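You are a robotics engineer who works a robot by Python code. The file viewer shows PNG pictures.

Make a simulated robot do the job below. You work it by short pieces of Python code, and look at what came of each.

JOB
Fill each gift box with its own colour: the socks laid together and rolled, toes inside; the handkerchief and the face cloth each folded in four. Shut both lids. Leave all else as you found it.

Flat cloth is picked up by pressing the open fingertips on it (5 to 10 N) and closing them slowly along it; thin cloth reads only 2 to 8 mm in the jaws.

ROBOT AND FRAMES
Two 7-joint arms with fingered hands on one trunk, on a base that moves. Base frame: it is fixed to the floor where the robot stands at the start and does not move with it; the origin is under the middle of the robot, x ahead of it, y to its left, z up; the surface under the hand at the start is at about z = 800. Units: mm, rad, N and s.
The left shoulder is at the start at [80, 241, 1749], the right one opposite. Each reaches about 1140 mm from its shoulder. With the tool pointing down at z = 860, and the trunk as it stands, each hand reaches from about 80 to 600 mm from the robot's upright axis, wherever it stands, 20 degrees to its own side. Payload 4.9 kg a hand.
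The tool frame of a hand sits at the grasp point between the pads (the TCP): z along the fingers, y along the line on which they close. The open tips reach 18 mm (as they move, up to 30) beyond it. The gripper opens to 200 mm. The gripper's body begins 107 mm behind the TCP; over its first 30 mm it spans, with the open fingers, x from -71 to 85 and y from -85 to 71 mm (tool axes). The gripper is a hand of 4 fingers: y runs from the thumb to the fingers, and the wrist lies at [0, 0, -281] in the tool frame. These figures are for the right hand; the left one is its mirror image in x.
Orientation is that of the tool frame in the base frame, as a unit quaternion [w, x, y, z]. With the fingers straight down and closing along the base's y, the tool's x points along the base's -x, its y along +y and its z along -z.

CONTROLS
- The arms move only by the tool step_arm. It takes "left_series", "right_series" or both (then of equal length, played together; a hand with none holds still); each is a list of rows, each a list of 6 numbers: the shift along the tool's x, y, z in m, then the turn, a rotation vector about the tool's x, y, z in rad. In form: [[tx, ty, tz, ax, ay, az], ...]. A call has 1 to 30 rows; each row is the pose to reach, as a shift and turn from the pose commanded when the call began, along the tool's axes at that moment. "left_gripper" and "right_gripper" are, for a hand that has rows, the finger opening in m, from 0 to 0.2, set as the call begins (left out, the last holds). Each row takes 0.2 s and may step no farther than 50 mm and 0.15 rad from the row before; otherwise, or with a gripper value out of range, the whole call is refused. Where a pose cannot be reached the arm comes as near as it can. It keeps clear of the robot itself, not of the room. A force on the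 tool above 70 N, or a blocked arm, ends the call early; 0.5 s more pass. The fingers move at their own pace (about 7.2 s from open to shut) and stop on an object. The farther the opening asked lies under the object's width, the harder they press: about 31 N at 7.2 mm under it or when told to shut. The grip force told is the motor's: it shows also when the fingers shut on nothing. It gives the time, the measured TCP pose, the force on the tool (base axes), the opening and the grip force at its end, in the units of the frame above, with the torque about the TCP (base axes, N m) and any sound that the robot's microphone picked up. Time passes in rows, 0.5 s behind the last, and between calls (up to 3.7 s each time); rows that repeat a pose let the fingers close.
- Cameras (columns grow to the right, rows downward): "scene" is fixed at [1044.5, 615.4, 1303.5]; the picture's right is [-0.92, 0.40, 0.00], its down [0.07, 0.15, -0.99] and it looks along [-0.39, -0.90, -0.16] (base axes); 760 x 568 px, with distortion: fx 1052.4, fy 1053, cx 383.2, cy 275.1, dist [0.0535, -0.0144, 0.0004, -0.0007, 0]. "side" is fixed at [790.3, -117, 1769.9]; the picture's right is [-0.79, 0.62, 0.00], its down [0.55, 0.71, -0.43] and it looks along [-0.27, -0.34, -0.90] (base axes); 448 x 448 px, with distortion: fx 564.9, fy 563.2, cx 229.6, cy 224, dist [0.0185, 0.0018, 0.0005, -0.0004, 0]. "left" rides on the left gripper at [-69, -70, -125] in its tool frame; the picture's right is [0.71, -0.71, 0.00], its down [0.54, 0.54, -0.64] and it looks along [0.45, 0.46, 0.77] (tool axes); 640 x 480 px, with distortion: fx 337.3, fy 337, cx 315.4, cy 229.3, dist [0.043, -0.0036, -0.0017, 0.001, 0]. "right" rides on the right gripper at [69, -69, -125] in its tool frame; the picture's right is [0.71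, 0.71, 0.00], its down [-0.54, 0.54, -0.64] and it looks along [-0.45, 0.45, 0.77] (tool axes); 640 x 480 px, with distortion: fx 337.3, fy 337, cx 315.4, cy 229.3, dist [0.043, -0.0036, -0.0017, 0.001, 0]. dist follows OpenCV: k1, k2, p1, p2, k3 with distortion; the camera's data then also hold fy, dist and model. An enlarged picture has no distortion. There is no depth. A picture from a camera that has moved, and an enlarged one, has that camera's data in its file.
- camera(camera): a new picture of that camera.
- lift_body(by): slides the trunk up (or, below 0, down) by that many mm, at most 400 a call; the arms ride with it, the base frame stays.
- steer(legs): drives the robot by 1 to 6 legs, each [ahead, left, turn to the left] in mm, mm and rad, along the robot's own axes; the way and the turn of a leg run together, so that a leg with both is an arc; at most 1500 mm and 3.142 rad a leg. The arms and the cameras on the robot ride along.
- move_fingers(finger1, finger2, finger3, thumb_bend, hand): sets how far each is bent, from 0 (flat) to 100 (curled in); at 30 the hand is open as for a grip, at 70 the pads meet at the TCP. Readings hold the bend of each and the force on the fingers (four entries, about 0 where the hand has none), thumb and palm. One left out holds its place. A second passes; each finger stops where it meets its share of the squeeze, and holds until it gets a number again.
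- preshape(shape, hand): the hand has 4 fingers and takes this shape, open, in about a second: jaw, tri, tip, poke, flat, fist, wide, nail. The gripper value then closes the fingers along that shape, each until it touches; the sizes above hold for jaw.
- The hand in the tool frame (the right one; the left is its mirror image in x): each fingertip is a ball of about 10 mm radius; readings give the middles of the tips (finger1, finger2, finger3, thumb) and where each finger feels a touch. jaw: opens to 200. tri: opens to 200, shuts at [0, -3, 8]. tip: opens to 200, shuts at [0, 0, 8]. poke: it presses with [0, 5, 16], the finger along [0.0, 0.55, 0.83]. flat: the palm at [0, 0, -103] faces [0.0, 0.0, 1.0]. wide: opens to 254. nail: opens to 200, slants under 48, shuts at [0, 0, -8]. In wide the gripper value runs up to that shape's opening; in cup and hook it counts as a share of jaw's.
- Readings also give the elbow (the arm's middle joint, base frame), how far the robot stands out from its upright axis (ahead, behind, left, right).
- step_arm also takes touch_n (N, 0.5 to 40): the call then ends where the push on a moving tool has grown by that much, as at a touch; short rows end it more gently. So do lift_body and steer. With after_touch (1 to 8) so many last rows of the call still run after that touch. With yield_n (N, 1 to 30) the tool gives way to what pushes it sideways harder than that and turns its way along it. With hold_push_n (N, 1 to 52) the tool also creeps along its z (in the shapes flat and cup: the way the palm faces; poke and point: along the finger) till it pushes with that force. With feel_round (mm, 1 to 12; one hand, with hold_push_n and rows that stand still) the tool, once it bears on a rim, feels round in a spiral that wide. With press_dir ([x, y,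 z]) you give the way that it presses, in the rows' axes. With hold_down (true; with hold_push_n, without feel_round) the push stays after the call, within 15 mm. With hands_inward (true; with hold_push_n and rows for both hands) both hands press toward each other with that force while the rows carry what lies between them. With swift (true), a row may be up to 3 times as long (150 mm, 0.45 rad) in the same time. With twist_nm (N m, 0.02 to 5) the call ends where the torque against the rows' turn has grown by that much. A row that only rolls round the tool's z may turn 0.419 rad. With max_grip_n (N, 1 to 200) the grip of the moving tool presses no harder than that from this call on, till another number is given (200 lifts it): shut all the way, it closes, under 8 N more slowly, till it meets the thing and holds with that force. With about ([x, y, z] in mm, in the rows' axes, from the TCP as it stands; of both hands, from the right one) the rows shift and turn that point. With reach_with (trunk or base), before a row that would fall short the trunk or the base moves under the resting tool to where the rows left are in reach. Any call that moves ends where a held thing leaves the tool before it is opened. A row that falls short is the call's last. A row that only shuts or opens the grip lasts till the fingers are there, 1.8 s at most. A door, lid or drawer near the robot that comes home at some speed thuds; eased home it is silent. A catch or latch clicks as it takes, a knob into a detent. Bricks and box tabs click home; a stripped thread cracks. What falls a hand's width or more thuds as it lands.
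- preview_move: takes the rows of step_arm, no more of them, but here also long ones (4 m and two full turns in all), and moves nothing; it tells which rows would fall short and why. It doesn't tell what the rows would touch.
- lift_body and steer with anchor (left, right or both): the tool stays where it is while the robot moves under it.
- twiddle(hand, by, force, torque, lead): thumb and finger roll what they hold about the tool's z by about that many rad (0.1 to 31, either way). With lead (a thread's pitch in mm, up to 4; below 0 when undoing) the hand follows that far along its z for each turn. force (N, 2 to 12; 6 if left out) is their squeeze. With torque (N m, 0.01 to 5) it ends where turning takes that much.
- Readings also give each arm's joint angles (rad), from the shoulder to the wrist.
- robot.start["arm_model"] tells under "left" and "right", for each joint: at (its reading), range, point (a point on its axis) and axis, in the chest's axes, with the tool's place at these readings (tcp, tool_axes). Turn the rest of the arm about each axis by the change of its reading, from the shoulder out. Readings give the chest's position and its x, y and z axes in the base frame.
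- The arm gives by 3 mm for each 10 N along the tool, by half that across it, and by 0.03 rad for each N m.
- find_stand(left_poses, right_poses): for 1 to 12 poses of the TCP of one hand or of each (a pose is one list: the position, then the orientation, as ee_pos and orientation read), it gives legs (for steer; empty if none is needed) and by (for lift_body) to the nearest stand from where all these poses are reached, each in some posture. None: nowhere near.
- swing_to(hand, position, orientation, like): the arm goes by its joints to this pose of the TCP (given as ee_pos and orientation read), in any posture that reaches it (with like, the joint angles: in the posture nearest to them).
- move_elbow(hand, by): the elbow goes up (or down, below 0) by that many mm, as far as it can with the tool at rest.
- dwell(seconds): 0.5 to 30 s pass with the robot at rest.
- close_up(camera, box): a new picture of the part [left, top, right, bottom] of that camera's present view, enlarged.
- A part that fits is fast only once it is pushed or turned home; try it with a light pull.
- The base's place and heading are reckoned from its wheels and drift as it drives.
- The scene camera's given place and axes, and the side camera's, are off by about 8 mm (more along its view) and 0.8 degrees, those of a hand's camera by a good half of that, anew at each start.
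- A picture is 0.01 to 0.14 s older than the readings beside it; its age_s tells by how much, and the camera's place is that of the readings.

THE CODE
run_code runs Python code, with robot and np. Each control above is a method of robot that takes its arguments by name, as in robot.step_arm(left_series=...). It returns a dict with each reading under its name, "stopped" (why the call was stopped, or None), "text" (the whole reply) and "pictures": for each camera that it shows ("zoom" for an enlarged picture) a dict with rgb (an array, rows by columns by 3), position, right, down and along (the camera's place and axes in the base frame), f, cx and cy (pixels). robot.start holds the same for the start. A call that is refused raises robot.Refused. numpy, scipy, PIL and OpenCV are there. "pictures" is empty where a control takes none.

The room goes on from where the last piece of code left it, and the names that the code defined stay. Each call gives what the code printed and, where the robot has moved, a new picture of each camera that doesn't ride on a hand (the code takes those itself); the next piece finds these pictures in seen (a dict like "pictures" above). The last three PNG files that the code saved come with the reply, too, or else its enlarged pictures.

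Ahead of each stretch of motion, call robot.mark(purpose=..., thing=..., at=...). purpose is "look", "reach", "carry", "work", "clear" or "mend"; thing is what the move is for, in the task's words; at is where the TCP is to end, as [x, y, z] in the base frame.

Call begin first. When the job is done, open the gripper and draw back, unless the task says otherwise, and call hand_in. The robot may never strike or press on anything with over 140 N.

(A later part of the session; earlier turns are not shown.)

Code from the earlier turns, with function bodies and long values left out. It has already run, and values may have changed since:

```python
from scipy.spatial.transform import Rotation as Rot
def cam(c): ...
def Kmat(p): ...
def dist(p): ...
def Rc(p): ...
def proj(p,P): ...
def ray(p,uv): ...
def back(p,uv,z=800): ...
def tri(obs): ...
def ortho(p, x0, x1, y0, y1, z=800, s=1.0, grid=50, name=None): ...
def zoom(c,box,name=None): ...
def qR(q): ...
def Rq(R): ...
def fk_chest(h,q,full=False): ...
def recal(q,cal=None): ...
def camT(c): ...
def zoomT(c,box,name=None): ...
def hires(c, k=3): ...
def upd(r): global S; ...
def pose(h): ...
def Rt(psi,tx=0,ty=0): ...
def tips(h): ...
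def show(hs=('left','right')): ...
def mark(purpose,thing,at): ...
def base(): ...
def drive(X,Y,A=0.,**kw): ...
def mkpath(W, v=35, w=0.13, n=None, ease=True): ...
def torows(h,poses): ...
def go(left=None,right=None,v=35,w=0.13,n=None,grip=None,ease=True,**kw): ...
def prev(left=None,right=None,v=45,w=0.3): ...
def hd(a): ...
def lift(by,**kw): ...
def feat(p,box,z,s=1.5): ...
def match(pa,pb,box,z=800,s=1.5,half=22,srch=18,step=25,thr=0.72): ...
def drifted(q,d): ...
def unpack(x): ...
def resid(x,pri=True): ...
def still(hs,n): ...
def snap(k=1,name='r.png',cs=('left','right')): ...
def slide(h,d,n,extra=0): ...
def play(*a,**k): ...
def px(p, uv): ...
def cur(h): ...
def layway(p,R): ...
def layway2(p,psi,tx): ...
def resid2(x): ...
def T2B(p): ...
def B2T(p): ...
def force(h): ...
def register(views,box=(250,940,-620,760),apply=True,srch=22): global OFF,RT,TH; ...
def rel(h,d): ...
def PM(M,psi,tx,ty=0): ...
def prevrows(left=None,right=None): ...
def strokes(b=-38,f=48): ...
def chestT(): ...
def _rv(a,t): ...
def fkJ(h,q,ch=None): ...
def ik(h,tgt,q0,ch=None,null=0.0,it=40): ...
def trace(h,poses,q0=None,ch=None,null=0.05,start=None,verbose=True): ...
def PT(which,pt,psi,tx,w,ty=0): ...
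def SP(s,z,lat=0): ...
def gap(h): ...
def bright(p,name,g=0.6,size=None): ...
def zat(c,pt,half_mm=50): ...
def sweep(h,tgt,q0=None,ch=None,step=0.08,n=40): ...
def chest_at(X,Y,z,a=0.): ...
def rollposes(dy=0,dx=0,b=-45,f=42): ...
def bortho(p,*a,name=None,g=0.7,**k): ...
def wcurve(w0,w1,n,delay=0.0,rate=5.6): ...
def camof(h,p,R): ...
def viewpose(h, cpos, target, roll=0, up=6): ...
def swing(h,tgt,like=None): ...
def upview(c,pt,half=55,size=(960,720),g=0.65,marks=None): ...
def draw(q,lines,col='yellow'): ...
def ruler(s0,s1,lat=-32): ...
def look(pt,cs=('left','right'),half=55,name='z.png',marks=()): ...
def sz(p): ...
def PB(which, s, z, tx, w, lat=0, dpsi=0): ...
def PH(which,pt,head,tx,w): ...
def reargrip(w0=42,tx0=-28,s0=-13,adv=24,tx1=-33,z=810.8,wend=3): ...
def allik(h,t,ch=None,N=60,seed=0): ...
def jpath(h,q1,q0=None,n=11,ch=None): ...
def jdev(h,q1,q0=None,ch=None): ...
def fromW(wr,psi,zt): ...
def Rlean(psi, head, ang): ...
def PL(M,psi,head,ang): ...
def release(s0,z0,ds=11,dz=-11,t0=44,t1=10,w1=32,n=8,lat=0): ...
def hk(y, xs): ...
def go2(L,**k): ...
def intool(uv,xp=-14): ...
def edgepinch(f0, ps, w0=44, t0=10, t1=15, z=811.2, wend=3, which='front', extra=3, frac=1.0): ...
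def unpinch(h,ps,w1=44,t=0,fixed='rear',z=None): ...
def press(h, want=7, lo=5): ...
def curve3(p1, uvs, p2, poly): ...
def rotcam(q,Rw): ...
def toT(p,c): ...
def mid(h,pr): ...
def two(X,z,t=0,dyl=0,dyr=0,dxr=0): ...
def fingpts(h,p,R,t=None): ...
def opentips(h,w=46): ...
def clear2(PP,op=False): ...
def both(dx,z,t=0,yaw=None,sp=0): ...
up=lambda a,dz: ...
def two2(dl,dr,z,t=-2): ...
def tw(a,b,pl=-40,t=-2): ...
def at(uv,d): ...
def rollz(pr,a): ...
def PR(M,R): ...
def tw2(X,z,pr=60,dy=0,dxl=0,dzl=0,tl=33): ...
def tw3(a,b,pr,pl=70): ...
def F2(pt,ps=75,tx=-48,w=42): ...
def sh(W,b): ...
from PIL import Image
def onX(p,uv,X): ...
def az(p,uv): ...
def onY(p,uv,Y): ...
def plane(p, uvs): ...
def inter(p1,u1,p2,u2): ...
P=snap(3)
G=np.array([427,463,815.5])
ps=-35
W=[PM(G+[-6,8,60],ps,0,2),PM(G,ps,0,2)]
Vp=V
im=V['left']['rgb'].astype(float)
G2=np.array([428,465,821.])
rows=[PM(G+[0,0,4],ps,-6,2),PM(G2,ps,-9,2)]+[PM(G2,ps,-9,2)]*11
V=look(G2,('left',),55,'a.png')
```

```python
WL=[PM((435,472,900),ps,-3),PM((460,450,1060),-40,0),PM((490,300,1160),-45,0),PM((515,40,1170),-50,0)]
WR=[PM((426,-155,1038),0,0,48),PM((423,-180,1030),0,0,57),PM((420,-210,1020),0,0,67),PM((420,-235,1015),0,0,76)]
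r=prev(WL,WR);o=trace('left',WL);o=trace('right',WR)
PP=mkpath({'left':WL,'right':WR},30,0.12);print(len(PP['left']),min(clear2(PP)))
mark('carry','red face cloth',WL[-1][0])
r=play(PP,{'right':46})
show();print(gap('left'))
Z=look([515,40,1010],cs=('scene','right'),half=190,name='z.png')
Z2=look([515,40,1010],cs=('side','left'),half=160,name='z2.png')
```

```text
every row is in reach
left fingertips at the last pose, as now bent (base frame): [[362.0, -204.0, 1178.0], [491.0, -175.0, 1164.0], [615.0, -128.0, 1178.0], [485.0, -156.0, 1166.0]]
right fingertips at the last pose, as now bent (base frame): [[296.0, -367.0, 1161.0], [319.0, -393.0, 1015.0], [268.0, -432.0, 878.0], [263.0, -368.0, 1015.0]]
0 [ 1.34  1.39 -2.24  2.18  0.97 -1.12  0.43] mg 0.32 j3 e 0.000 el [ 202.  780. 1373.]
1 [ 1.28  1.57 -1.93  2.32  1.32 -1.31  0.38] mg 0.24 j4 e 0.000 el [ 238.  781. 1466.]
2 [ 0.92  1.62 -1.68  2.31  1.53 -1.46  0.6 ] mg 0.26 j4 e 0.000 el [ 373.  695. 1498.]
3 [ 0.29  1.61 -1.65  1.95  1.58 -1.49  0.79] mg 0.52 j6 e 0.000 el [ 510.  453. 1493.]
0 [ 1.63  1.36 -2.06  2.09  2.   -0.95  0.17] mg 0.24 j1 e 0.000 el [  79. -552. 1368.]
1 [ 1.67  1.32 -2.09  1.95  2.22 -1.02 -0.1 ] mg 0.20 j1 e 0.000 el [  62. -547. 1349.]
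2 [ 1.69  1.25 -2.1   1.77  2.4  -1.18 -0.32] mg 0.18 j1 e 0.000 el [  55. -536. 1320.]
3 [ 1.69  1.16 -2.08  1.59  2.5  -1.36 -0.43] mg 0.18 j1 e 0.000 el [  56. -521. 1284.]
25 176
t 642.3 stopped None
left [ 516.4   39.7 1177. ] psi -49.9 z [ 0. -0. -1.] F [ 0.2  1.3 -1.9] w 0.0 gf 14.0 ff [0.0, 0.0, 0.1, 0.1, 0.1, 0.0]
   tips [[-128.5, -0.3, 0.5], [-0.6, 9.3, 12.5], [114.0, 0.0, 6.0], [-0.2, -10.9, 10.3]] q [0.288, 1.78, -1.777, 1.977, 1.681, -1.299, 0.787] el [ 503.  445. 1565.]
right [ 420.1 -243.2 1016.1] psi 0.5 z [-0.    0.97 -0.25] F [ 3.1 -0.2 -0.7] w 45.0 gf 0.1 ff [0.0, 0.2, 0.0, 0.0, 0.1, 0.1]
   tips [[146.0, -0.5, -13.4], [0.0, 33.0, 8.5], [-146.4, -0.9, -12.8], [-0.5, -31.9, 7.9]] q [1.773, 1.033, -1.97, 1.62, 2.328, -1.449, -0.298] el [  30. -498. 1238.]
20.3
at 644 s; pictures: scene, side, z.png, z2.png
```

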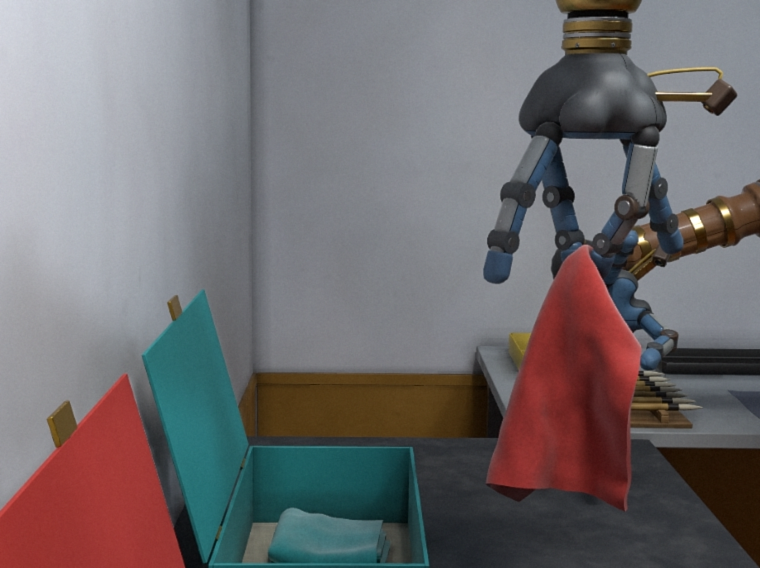

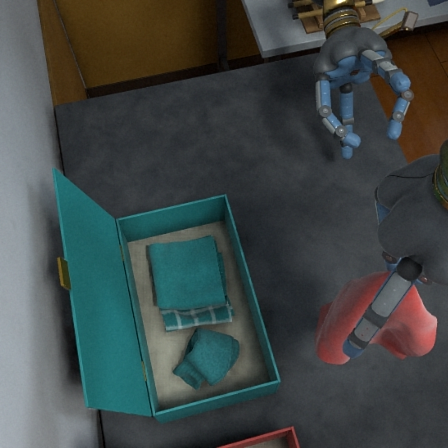

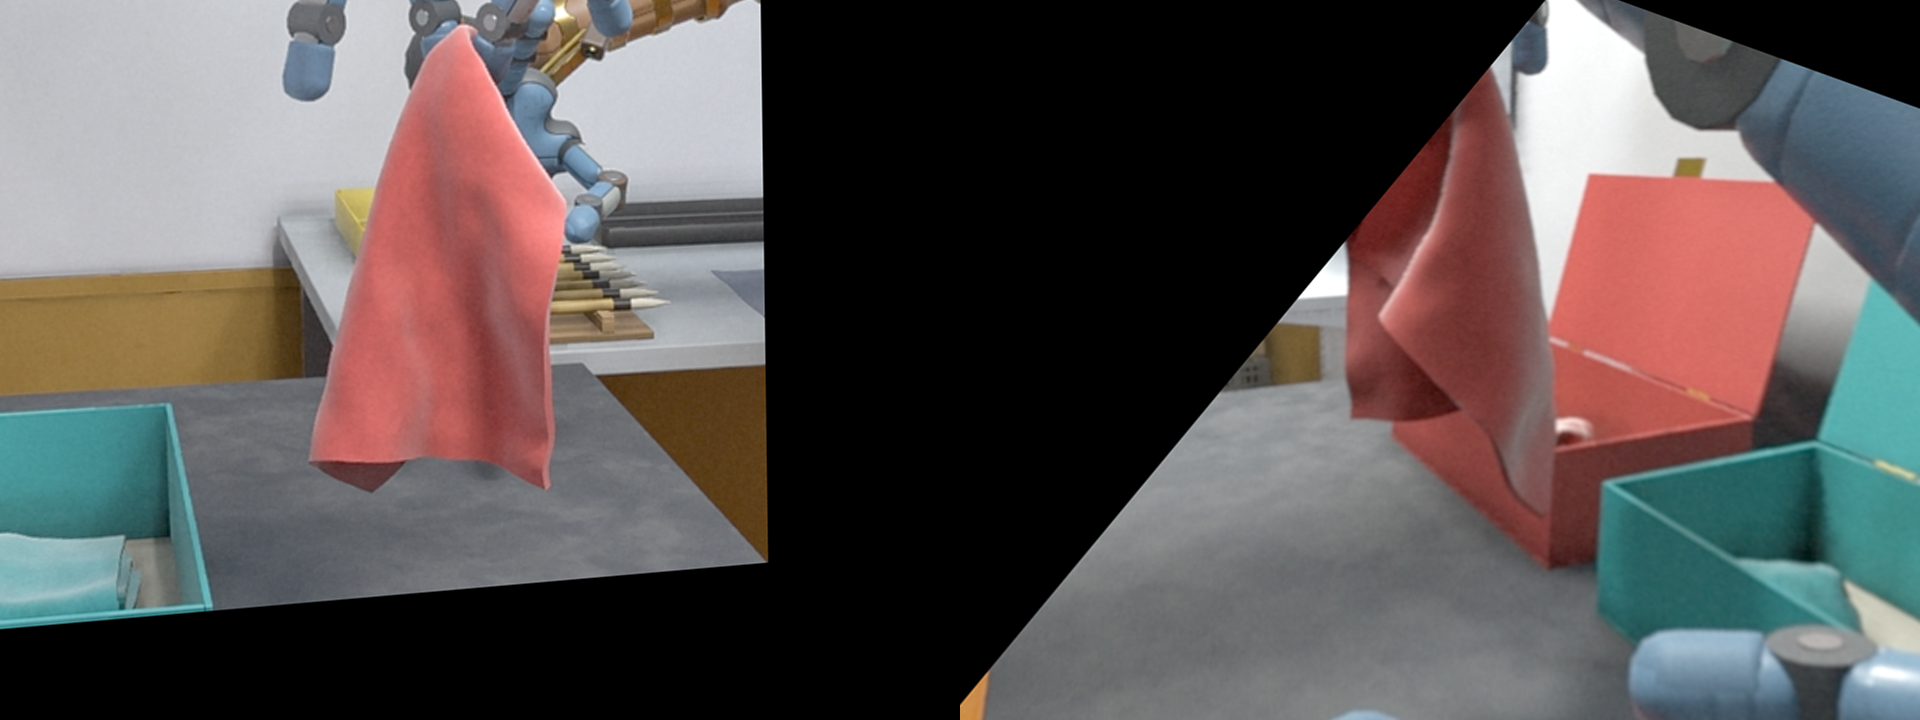

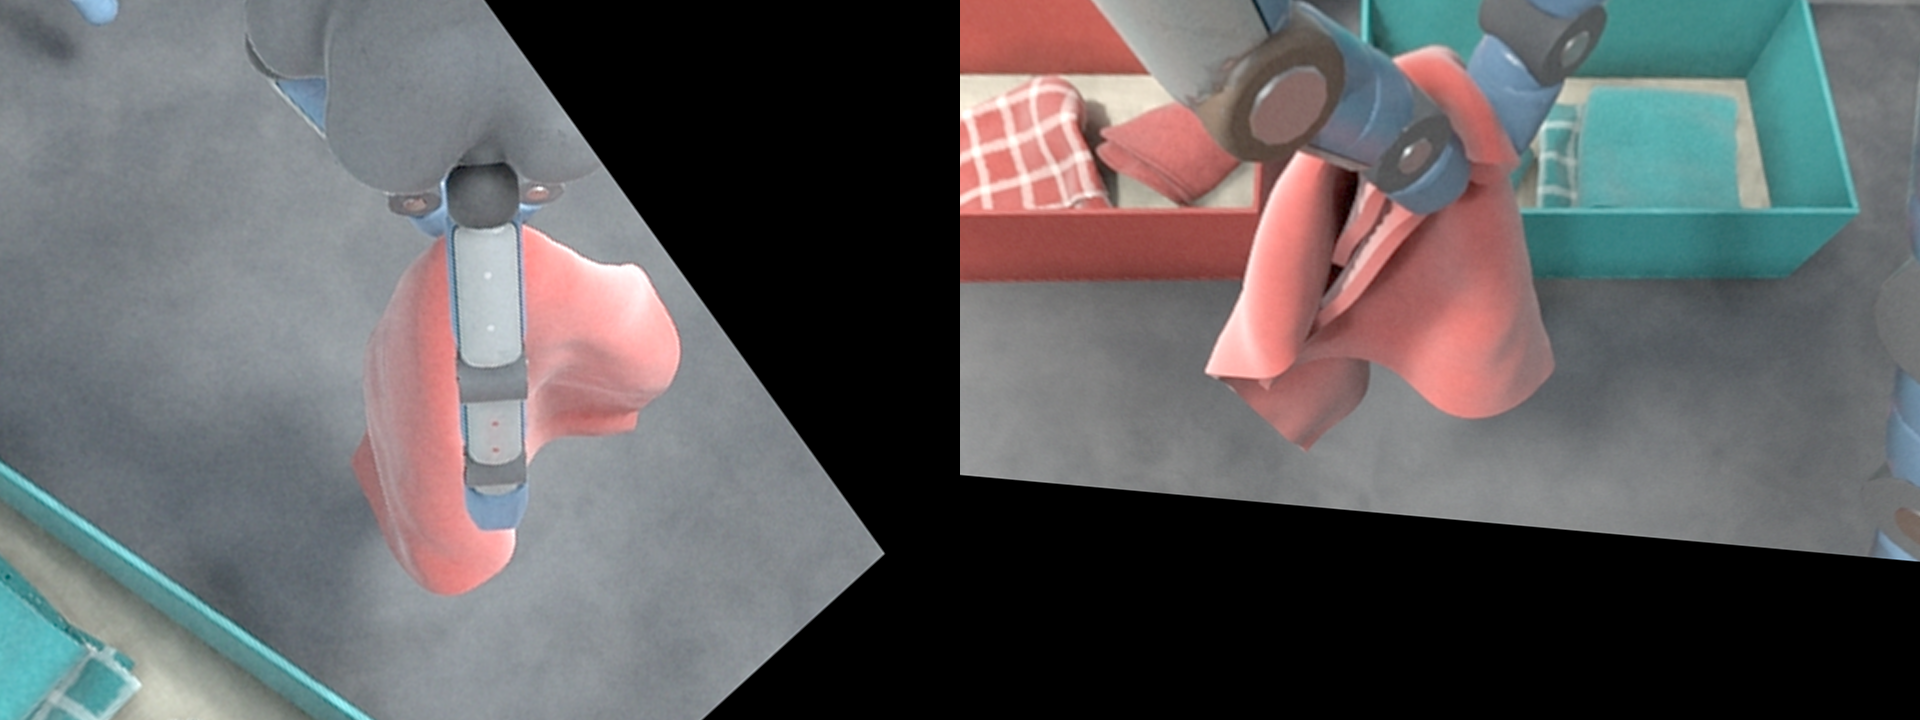

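```python
R_,L_,Sc,Sd=Z['right'],Z2['left'],Z['scene'],Z2['side']
print('near R corner',tri([(R_,(1381-960,316)),(L_,(1553-960,365))]))
print('low R corner',tri([(R_,(1545-960,515)),(Sc,(372,490)),(Sd,(353,460))]))
print('low L corner',tri([(R_,(1352-960,417)),(Sc,(547,488)),(L_,(1305-960,448))]))
print('near L corner',tri([(Sc,(565,207)),(L_,(1205-960,372))]))
Z3=look([470,-20,1030],cs=('right','left'),half=75,name='z.png')
```

```text
near R corner (array([ 484.6,    2. , 1048.8]), array([14.9, 14.9]))
low R corner (array([565.1,   3. , 927.6]), array([4.3, 3.3, 2.1]))
low L corner (array([488.2, 105.1, 960.7]), array([3.3, 5.6, 2.7]))
near L corner (array([ 482.6,  111.8, 1105.1]), array([5.5, 5.5]))
at 646 s; pictures: z.png
```

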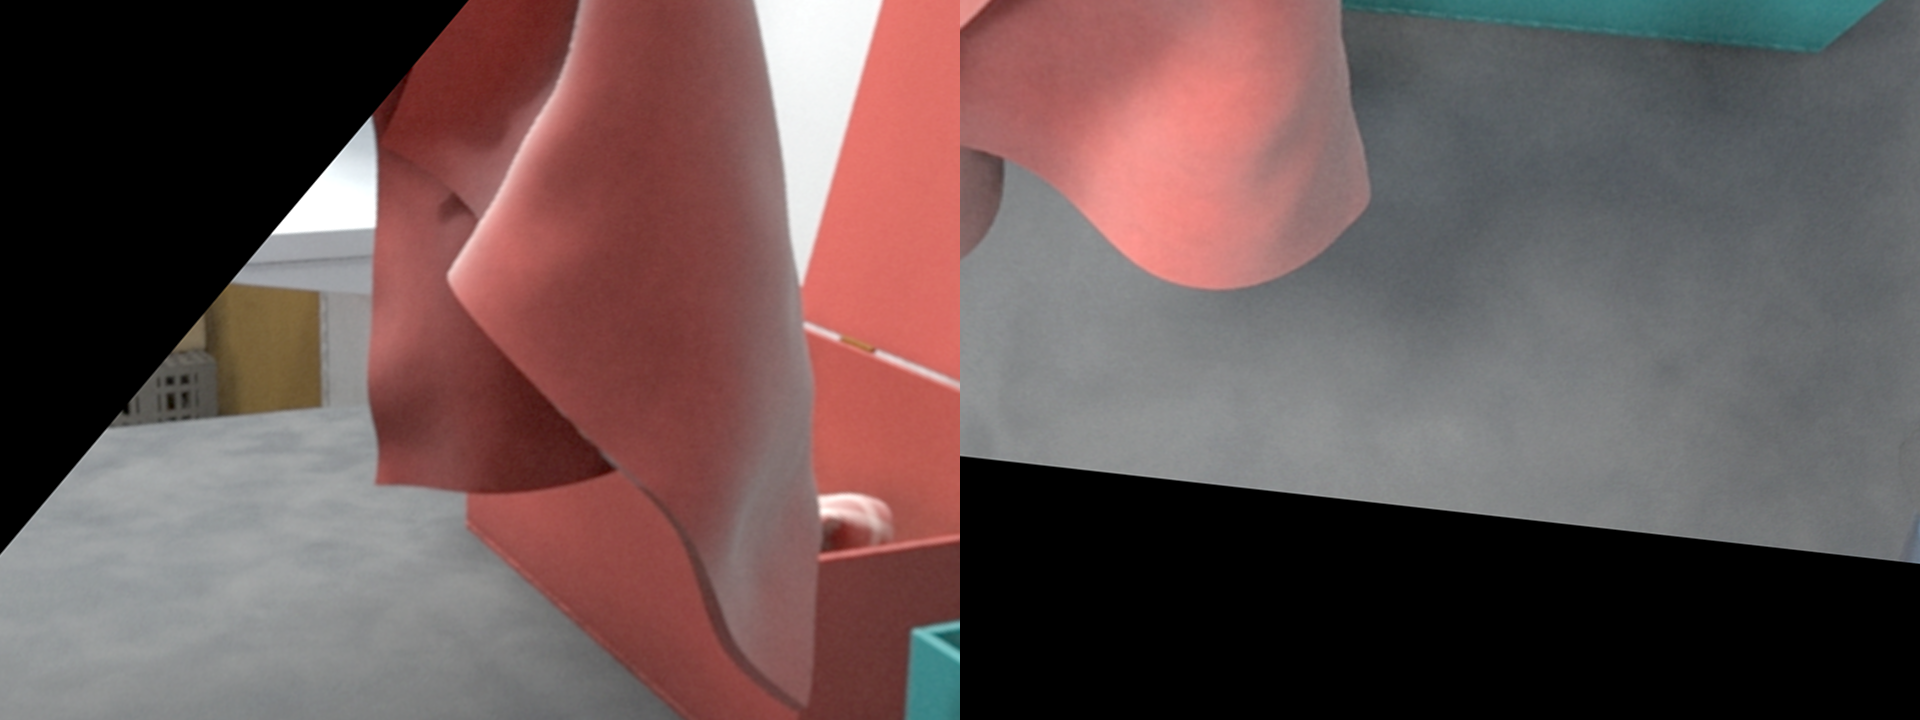

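```python
Z=look([560,10,955],cs=('right','scene'),half=65,name='z.png')
Z2=look([560,10,955],cs=('side','left'),half=65,name='z2.png')
```

```text
at 646 s; pictures: z.png, z2.png
```

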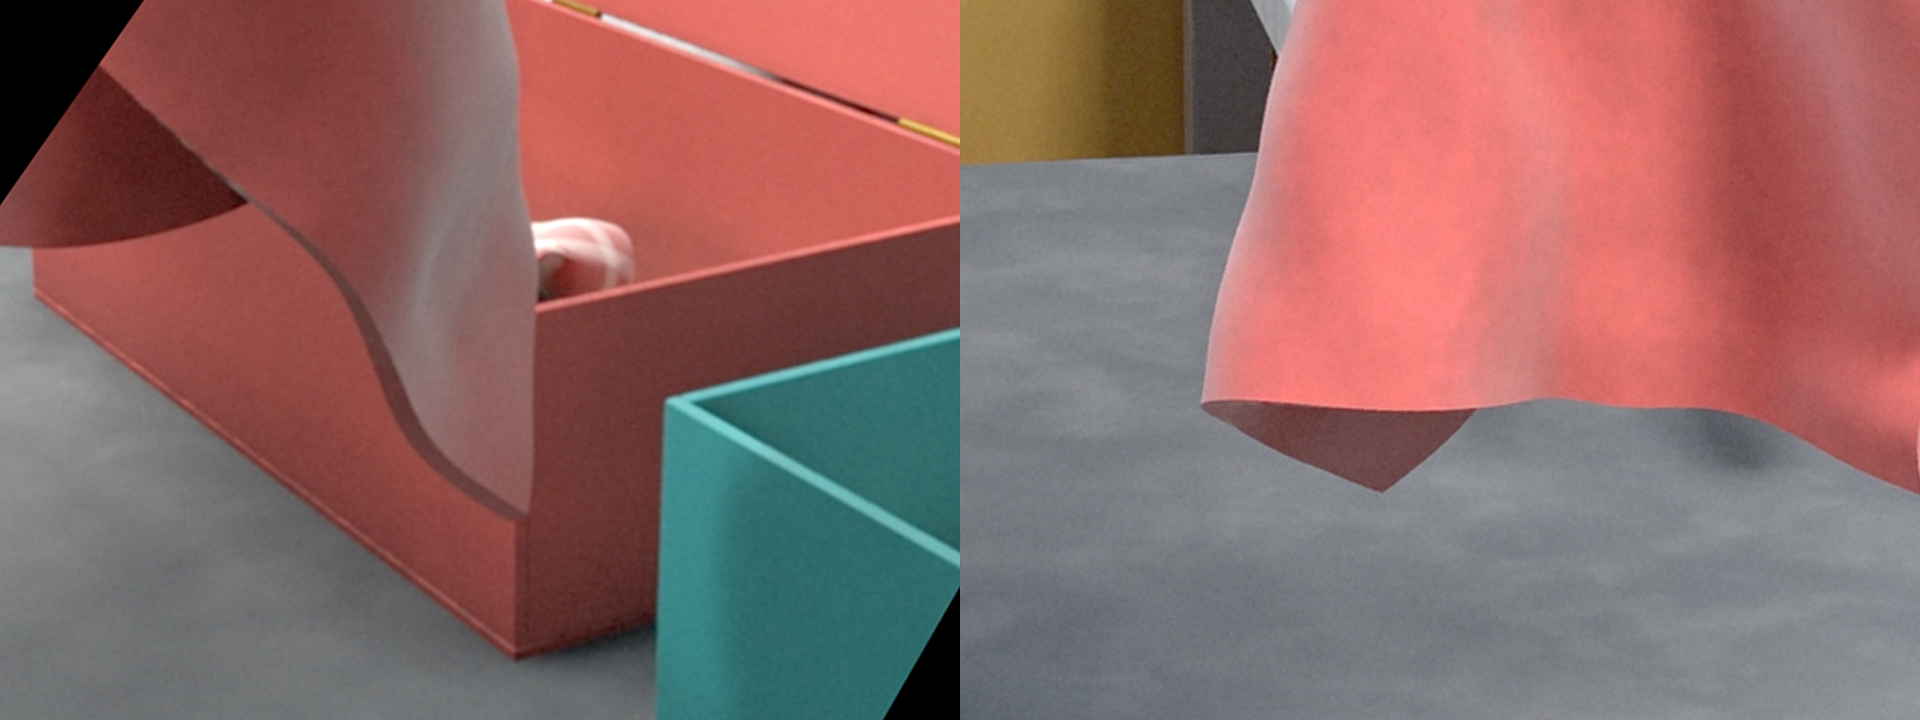

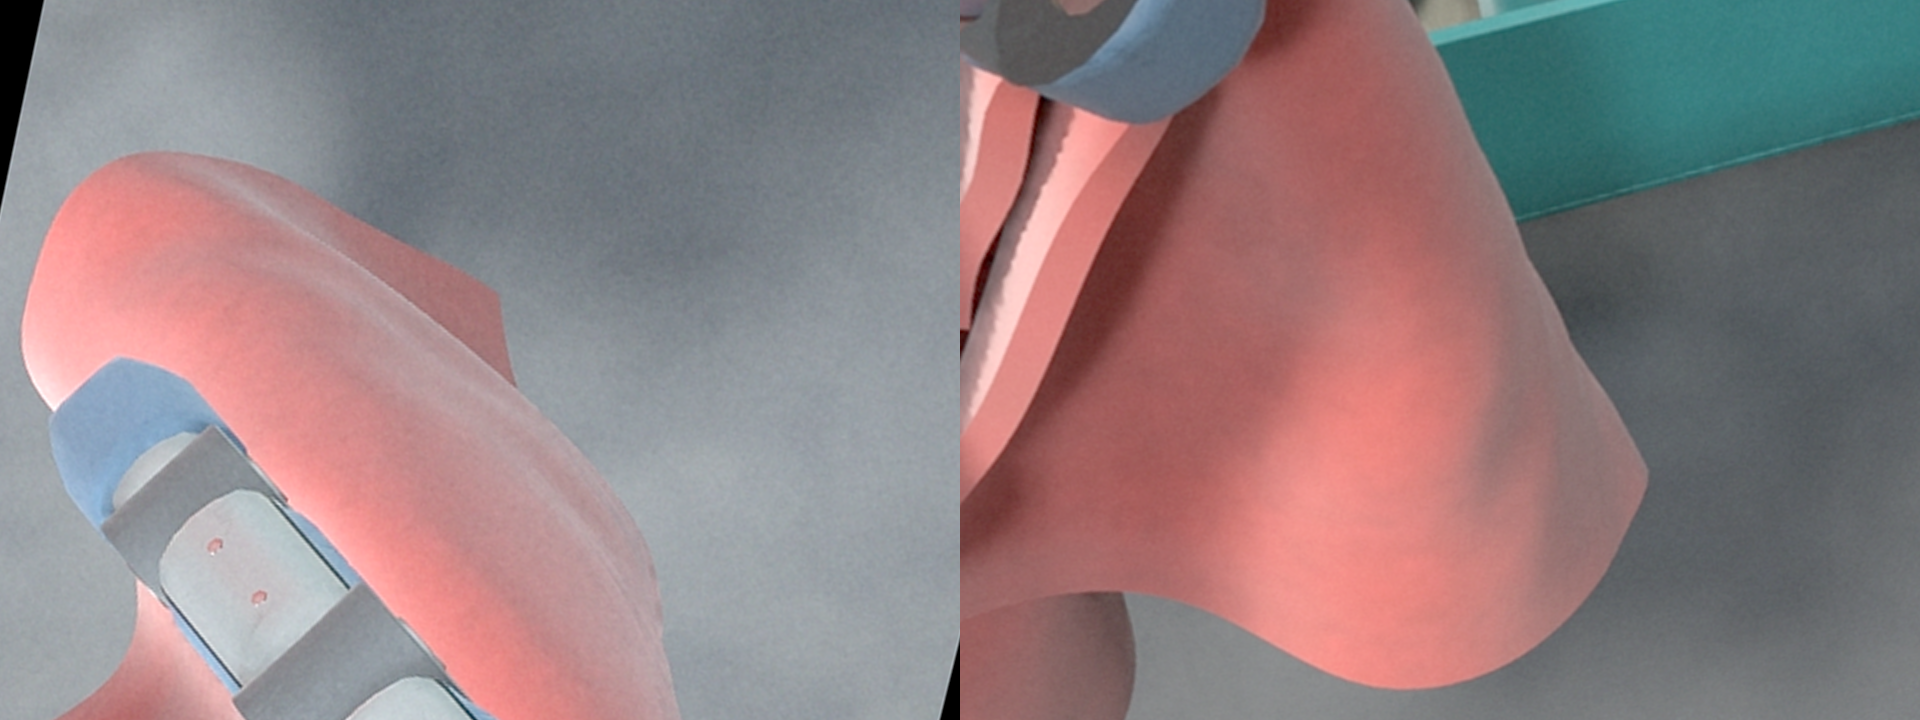

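```python
R_,Sc,Sd,L_=Z['right'],Z['scene'],Z2['side'],Z2['left']
print(tri([(R_,(527,517)),(Sc,(423,492)),(Sd,(499,295)),(L_,(688,472))]))
print(tri([(R_,(527,517)),(L_,(688,472))]),tri([(Sc,(423,492)),(Sd,(499,295))]))
E1=curve3(R_,[(480,497),(430,462),(395,410),(365,345),(300,245)],L_,[(688,472),(665,540),(640,590),(590,640),(520,675),(450,688),(370,672),(280,622)])
E2=curve3(Sc,[(380,474),(330,450),(280,424),(243,404)],Sd,[(499,295),(420,252),(330,202),(250,166),(170,151),(110,165)])
```

```text
(array([557.5, -13.2, 923. ]), array([ 9.8,  9.8, 12.1, 21.3]))
(array([541.4, -25.5, 939.7]), array([6.8, 6.8])) (array([566.9,  -1.2, 926.2]), array([2., 2.]))
(480, 497) (array([536.8, -23.3, 944.8]), array([3.8, 3.8]))
(430, 462) (array([531.5, -20.7, 952.5]), array([1.1, 1.1]))
(395, 410) (array([527.3, -18.4, 962.2]), array([0.2, 0.2]))
(365, 345) (array([523.3, -16.1, 973.7]), array([0.1, 0.1]))
(300, 245) (array([514.8, -10.8, 990.8]), array([0., 0.]))
(380, 474) (array([580. ,  22.2, 938.7]), array([0., 0.]))
(330, 450) (array([591.1,  39.3, 950.2]), array([0., 0.]))
(280, 424) (array([602.8,  65.2, 965.2]), array([0., 0.]))
(243, 404) (array([607.2,  69.2, 971. ]), array([2.4, 2.4]))
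at 646 s; pictures: none, as the robot has not moved
```

```python
print(tri([(R_,(527,517)),(Sc,(423,492)),(Sd,(499,295))]))
C=np.array([565,-1,1026.]);G=C+[-2,-1,20]
Rg=Rt(-40,0,118)
WL=[PM((515,40,1220),-50,0),PM((515,40,1270),-50,0)]
WR=[PM((465,-150,1005),-20,0,97),PR(G-75*Rg[:,2],Rg)]
r=prev(WL,WR);o=trace('left',WL);o=trace('right',WR+[PR(G,Rg)])
PP=mkpath({'left':WL,'right':WR},25,0.12);print(len(PP['left']),min(clear2(PP)))
print(WR[-1][0]-281*Rg[:,2],fingpts('right',*WR[-1]).min(0))
```

```text
(array([ 5.662e+02, -3.000e-01,  9.265e+02]), array([1.9, 2.8, 1.5]))
right hand would fall short: row 5, 6, 7 (row 5: joint 1, 5 at its end (1 is at the shoulder); short by 36.0 mm and 0.175 rad; another posture of the arm reaches the last pose; with reach_with the robot looks for a place from which the rows are in reach)
left fingertips at the last pose, as now bent (base frame): [[363.0, -203.0, 1278.0], [489.0, -174.0, 1265.0], [597.0, -133.0, 1272.0], [484.0, -155.0, 1267.0]]
right fingertips at the last pose, as now bent (base frame): [[377.0, -292.0, 1130.0], [470.0, -283.0, 1011.0], [500.0, -231.0, 872.0], [441.0, -225.0, 1011.0]]
0 [ 0.3   1.74 -1.63  1.96  1.71 -1.45  0.77] mg 0.42 j2 e 0.000 el [ 505.  452. 1554.]
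1 [ 0.31  1.75 -1.53  1.95  1.75 -1.55  0.77] mg 0.41 j2 e 0.000 el [ 503.  455. 1562.]
0 [ 1.87  0.87 -2.18  1.59  2.67 -1.19 -0.54] mg -0.00 j1 e 0.000 el [   6. -441. 1173.]
1 [ 2.    0.56 -2.37  1.52  2.96 -1.1  -0.95] mg -0.13 j1 e 0.000 el [   8. -325. 1086.]
2 [ 1.94  0.48 -2.31  1.59  2.91 -0.96 -0.91] mg -0.07 j1 e 0.000 el [  32. -303. 1072.]
11 166
[ 356.41261074 -248.20126334  875.11235115] [ 371.27083195 -171.44393119  871.76109669]
at 646 s; pictures: scene, side
```

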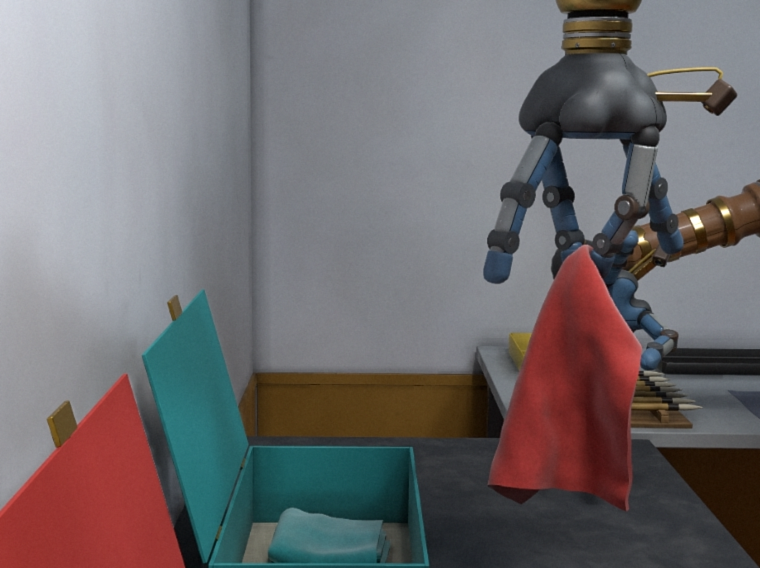

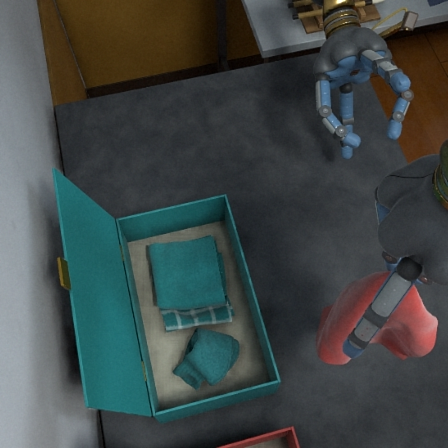

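```python
import io,contextlib
def plan(dl,X,Y,dz,ty):
    Rz=Rot.from_euler('z',dl,degrees=True).as_matrix()
    Lp=np.array([X,Y,1170.+dz]);G=Lp+Rz@(np.array([564,-1,946.])-np.array([516,40,1170.]))
    Rg=Rt(-40+dl,0,ty)
    WL=[PM((np.array([515,40,1170])+Lp)/2,-50+dl/2,0),PM(Lp,-50+dl,0),PM(Lp,-50+dl,0)]
    pre=G-75*Rg[:,2]
    WR=[PM((pre+np.array([420,-235,1015]))/2,(-40+dl)/2,0,(76+ty)/2),PR(pre,Rg),PR(G,Rg)]
    return G,WL,WR
for a in [(0,516,40,150,112),(30,516,40,150,115),(30,516,100,150,115),(15,516,100,150,112),(30,516,40,100,110),(45,500,80,140,118),(30,540,80,180,120),(15,540,80,180,118)]:
    G,WL,WR=plan(*a)
    f=io.StringIO()
    with contextlib.redirect_stdout(f):
        r=prev(WL,WR);o=trace('right',WR,verbose=False)
    print(a,G.round(),o[-1][0].round(2),[round(x[1],2) for x in o],r['text'].split('\n')[0][:110])
```

```text
(0, 516, 40, 150, 112) [ 5.640e+02 -1.000e+00  1.096e+03] [ 1.95  0.59 -2.32  1.82  2.86 -0.73 -0.81] [np.float64(-0.01), np.float64(-0.16), np.float64(-0.08)] right hand would fall short: row 4, 5, 6, 7, 8 (row 4: joint 1, 5 at its end (1 is at the shoulder); short by 
(30, 516, 40, 150, 115) [ 578.   28. 1096.] [ 1.45  0.34 -1.61  1.47  2.4  -1.35 -0.23] [np.float64(0.22), np.float64(0.33), np.float64(0.41)] every row is in reach
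(30, 516, 100, 150, 115) [ 578.   88. 1096.] [ 1.4   0.31 -1.65  1.5   2.38 -1.26 -0.27] [np.float64(0.22), np.float64(0.35), np.float64(0.47)] every row is in reach
(15, 516, 100, 150, 112) [ 573.   73. 1096.] [ 1.7   0.49 -2.1   1.7   2.62 -0.87 -0.53] [np.float64(0.09), np.float64(0.07), np.float64(0.17)] every row is in reach
(30, 516, 40, 100, 110) [ 578.   28. 1046.] [ 1.42  0.38 -1.64  1.39  2.37 -1.35 -0.3 ] [np.float64(0.23), np.float64(0.36), np.float64(0.45)] every row is in reach
(45, 500, 80, 140, 118) [ 563.   85. 1086.] [ 1.01  0.37 -1.33  1.28  2.44 -1.54 -0.24] [np.float64(0.35), np.float64(0.27), np.float64(0.42)] every row is in reach
(30, 540, 80, 180, 120) [ 602.   68. 1126.] [ 1.21  0.28 -1.4   1.44  2.41 -1.33 -0.23] [np.float64(0.24), np.float64(0.32), np.float64(0.45)] every row is in reach
(15, 540, 80, 180, 118) [ 597.   53. 1126.] [ 1.66  0.39 -1.95  1.64  2.59 -0.99 -0.47] [np.float64(0.11), np.float64(0.1), np.float64(0.2)] every row is in reach
at 646 s; pictures: scene, side
```

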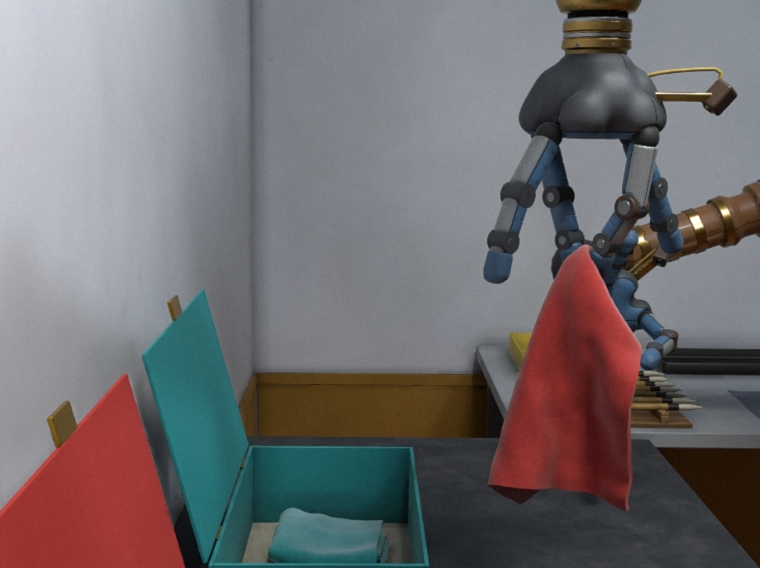

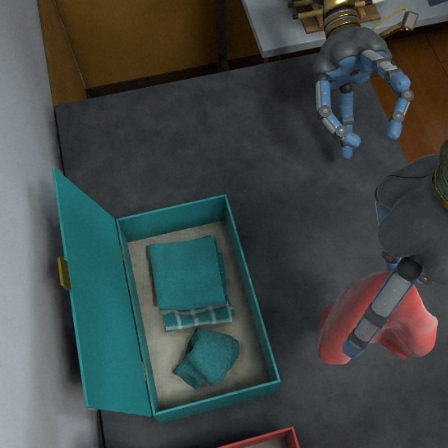

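```python
G,WL,WR=plan(30,497,30,125,115)
print(G.round())
r=prev(WL,WR)
PP=mkpath({'left':WL[:2],'right':WR[:2]},22,0.1);print(len(PP['left']),min(clear2(PP)))
mark('reach','red face cloth',WR[1][0])
r=play(PP)
show();print(gap('left'))
Z=look(G,cs=('right','scene'),half=70,name='z.png')
Z2=look(G,cs=('side','left'),half=70,name='z2.png')
```

```text
[ 559.   18. 1071.]
every row is in reach
left fingertips at the last pose, as now bent (base frame): [[378.0, -262.0, 1302.0], [473.0, -174.0, 1290.0], [545.0, -84.0, 1297.0], [458.0, -160.0, 1292.0]]
right fingertips at the last pose, as now bent (base frame): [[474.0, -270.0, 1194.0], [546.0, -221.0, 1071.0], [542.0, -168.0, 930.0], [492.0, -185.0, 1071.0]]
12 135
t 648.8 stopped None
left [ 497.6   29.1 1302.8] psi -19.8 z [-0.    0.01 -1.  ] F [-0.5  1.9 -0.2] w 0.0 gf 14.1 ff [0.0, 0.0, 0.0, 0.0, 0.0, 0.0]
   tips [[-128.5, -0.3, 0.5], [-0.6, 9.3, 12.5], [114.0, 0.0, 6.0], [-0.2, -10.9, 10.3]] q [0.297, 1.909, -1.578, 1.969, 1.881, -1.44, 1.306] el [ 487.  442. 1629.]
right [ 546.3  -56.6 1035.5] psi 170.2 z [0.16 0.89 0.43] F [ 1.  -3.5 -1.5] w 45.0 gf 0.2 ff [0.0, 0.0, 0.0, 0.0, 0.0, 0.1]
   tips [[146.0, -0.5, -13.4], [0.0, 33.0, 8.5], [-146.4, -0.9, -12.8], [-0.5, -31.9, 7.9]] q [1.546, 0.445, -1.728, 1.319, 2.517, -1.501, -0.365] el [ 114. -308. 1074.]
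20.3
at 649 s; pictures: scene, side, z.png, z2.png
```

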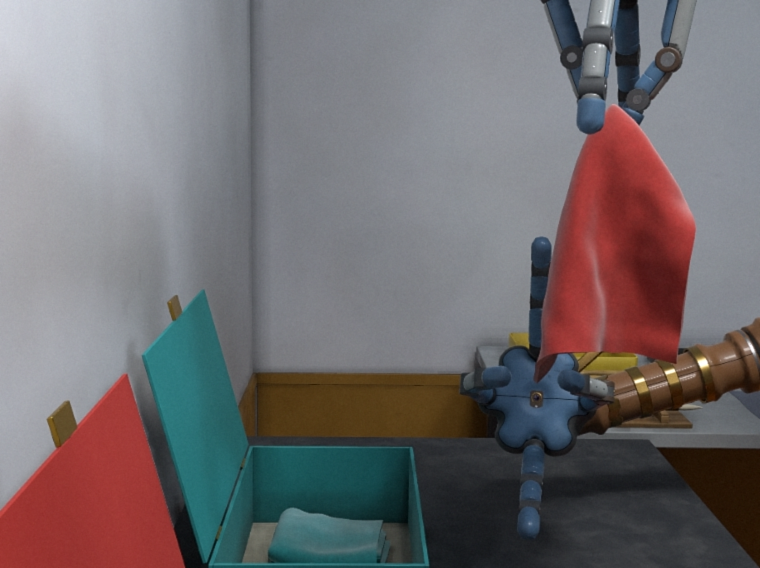

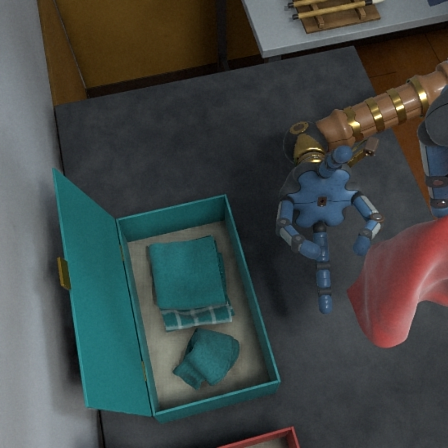

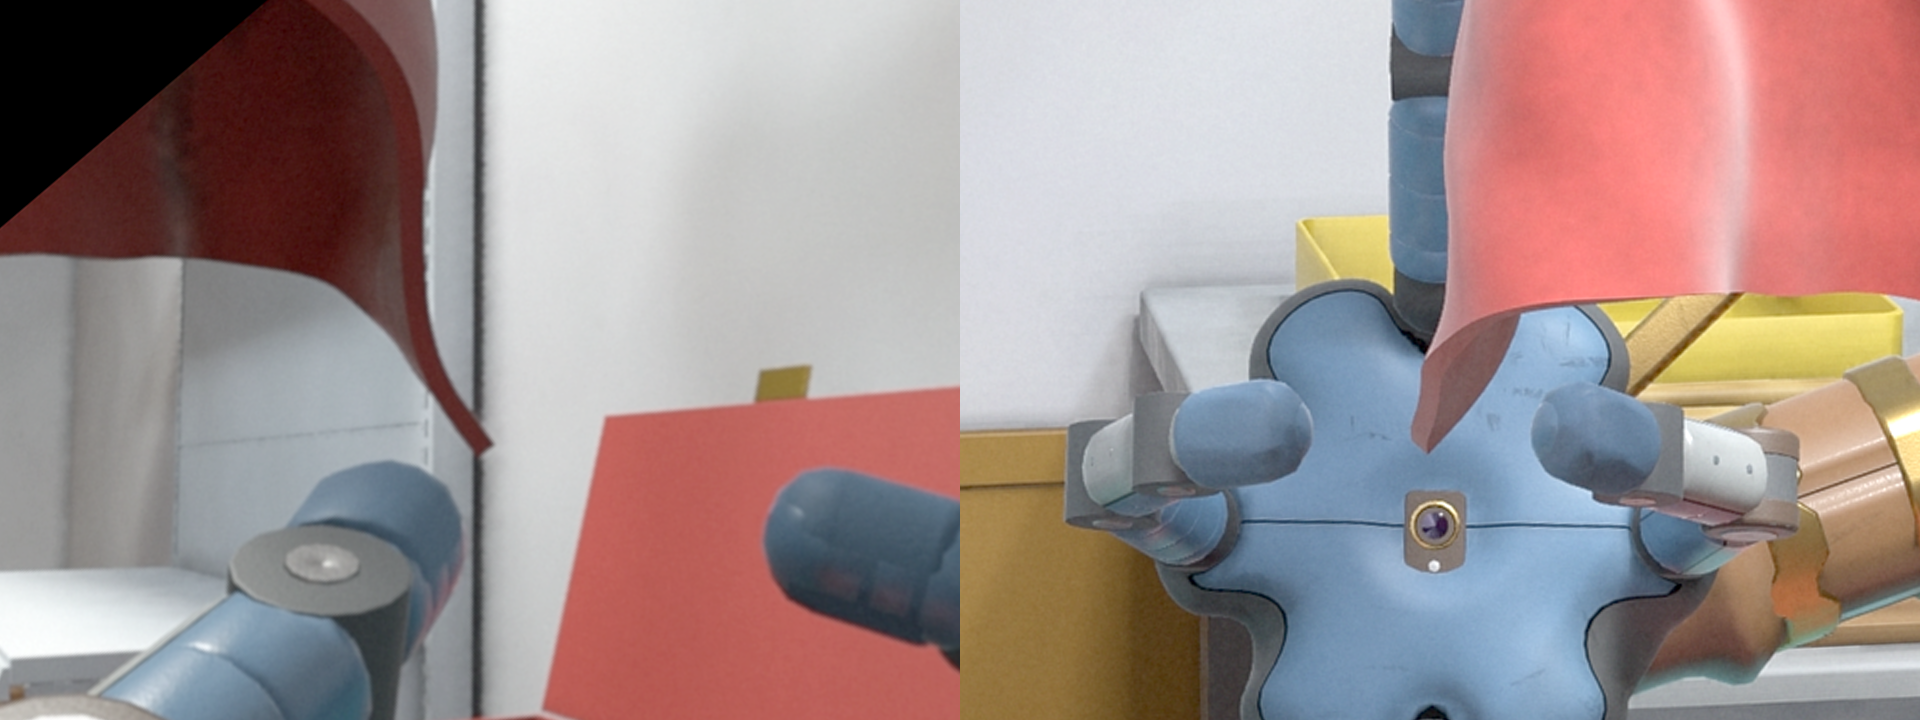

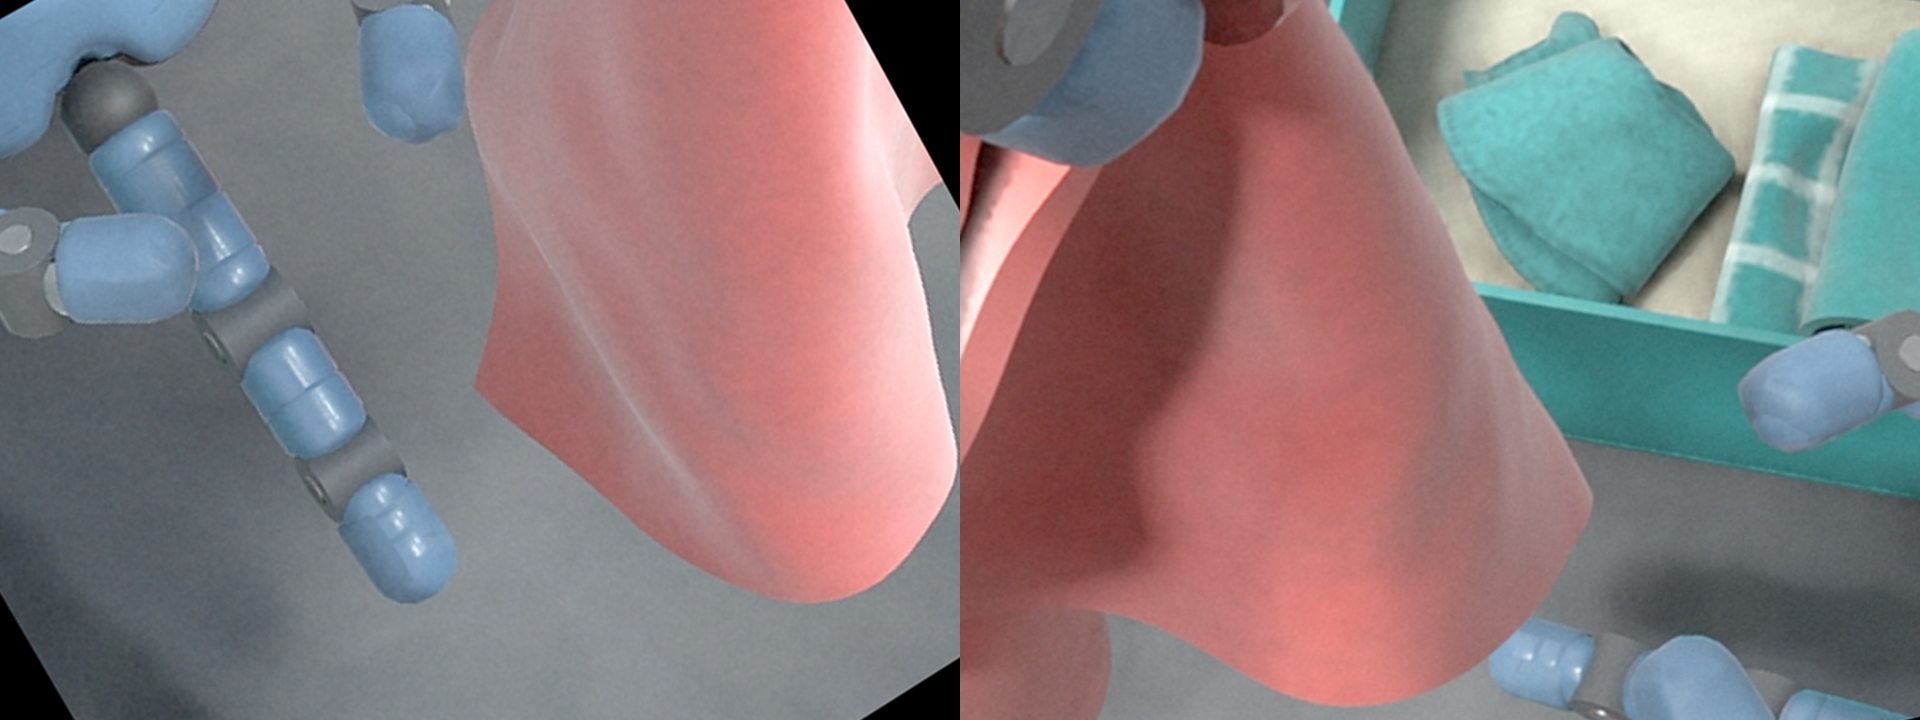

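```python
Z=look(G,cs=('right','scene'),half=70,name='z.png',marks=[(t,'') for t in tips('right')])
Z2=look(G,cs=('side','left'),half=70,name='z2.png',marks=[(t,'') for t in tips('right')])
print(tips('right').round(1))
```

```text
[[ 533.2 -129.7 1161.9]
 [ 580.2  -54.7 1039.1]
 [ 554.    -6.5  897.6]
 [ 516.2  -43.9 1038.4]]
at 649 s; pictures: z.png, z2.png
```

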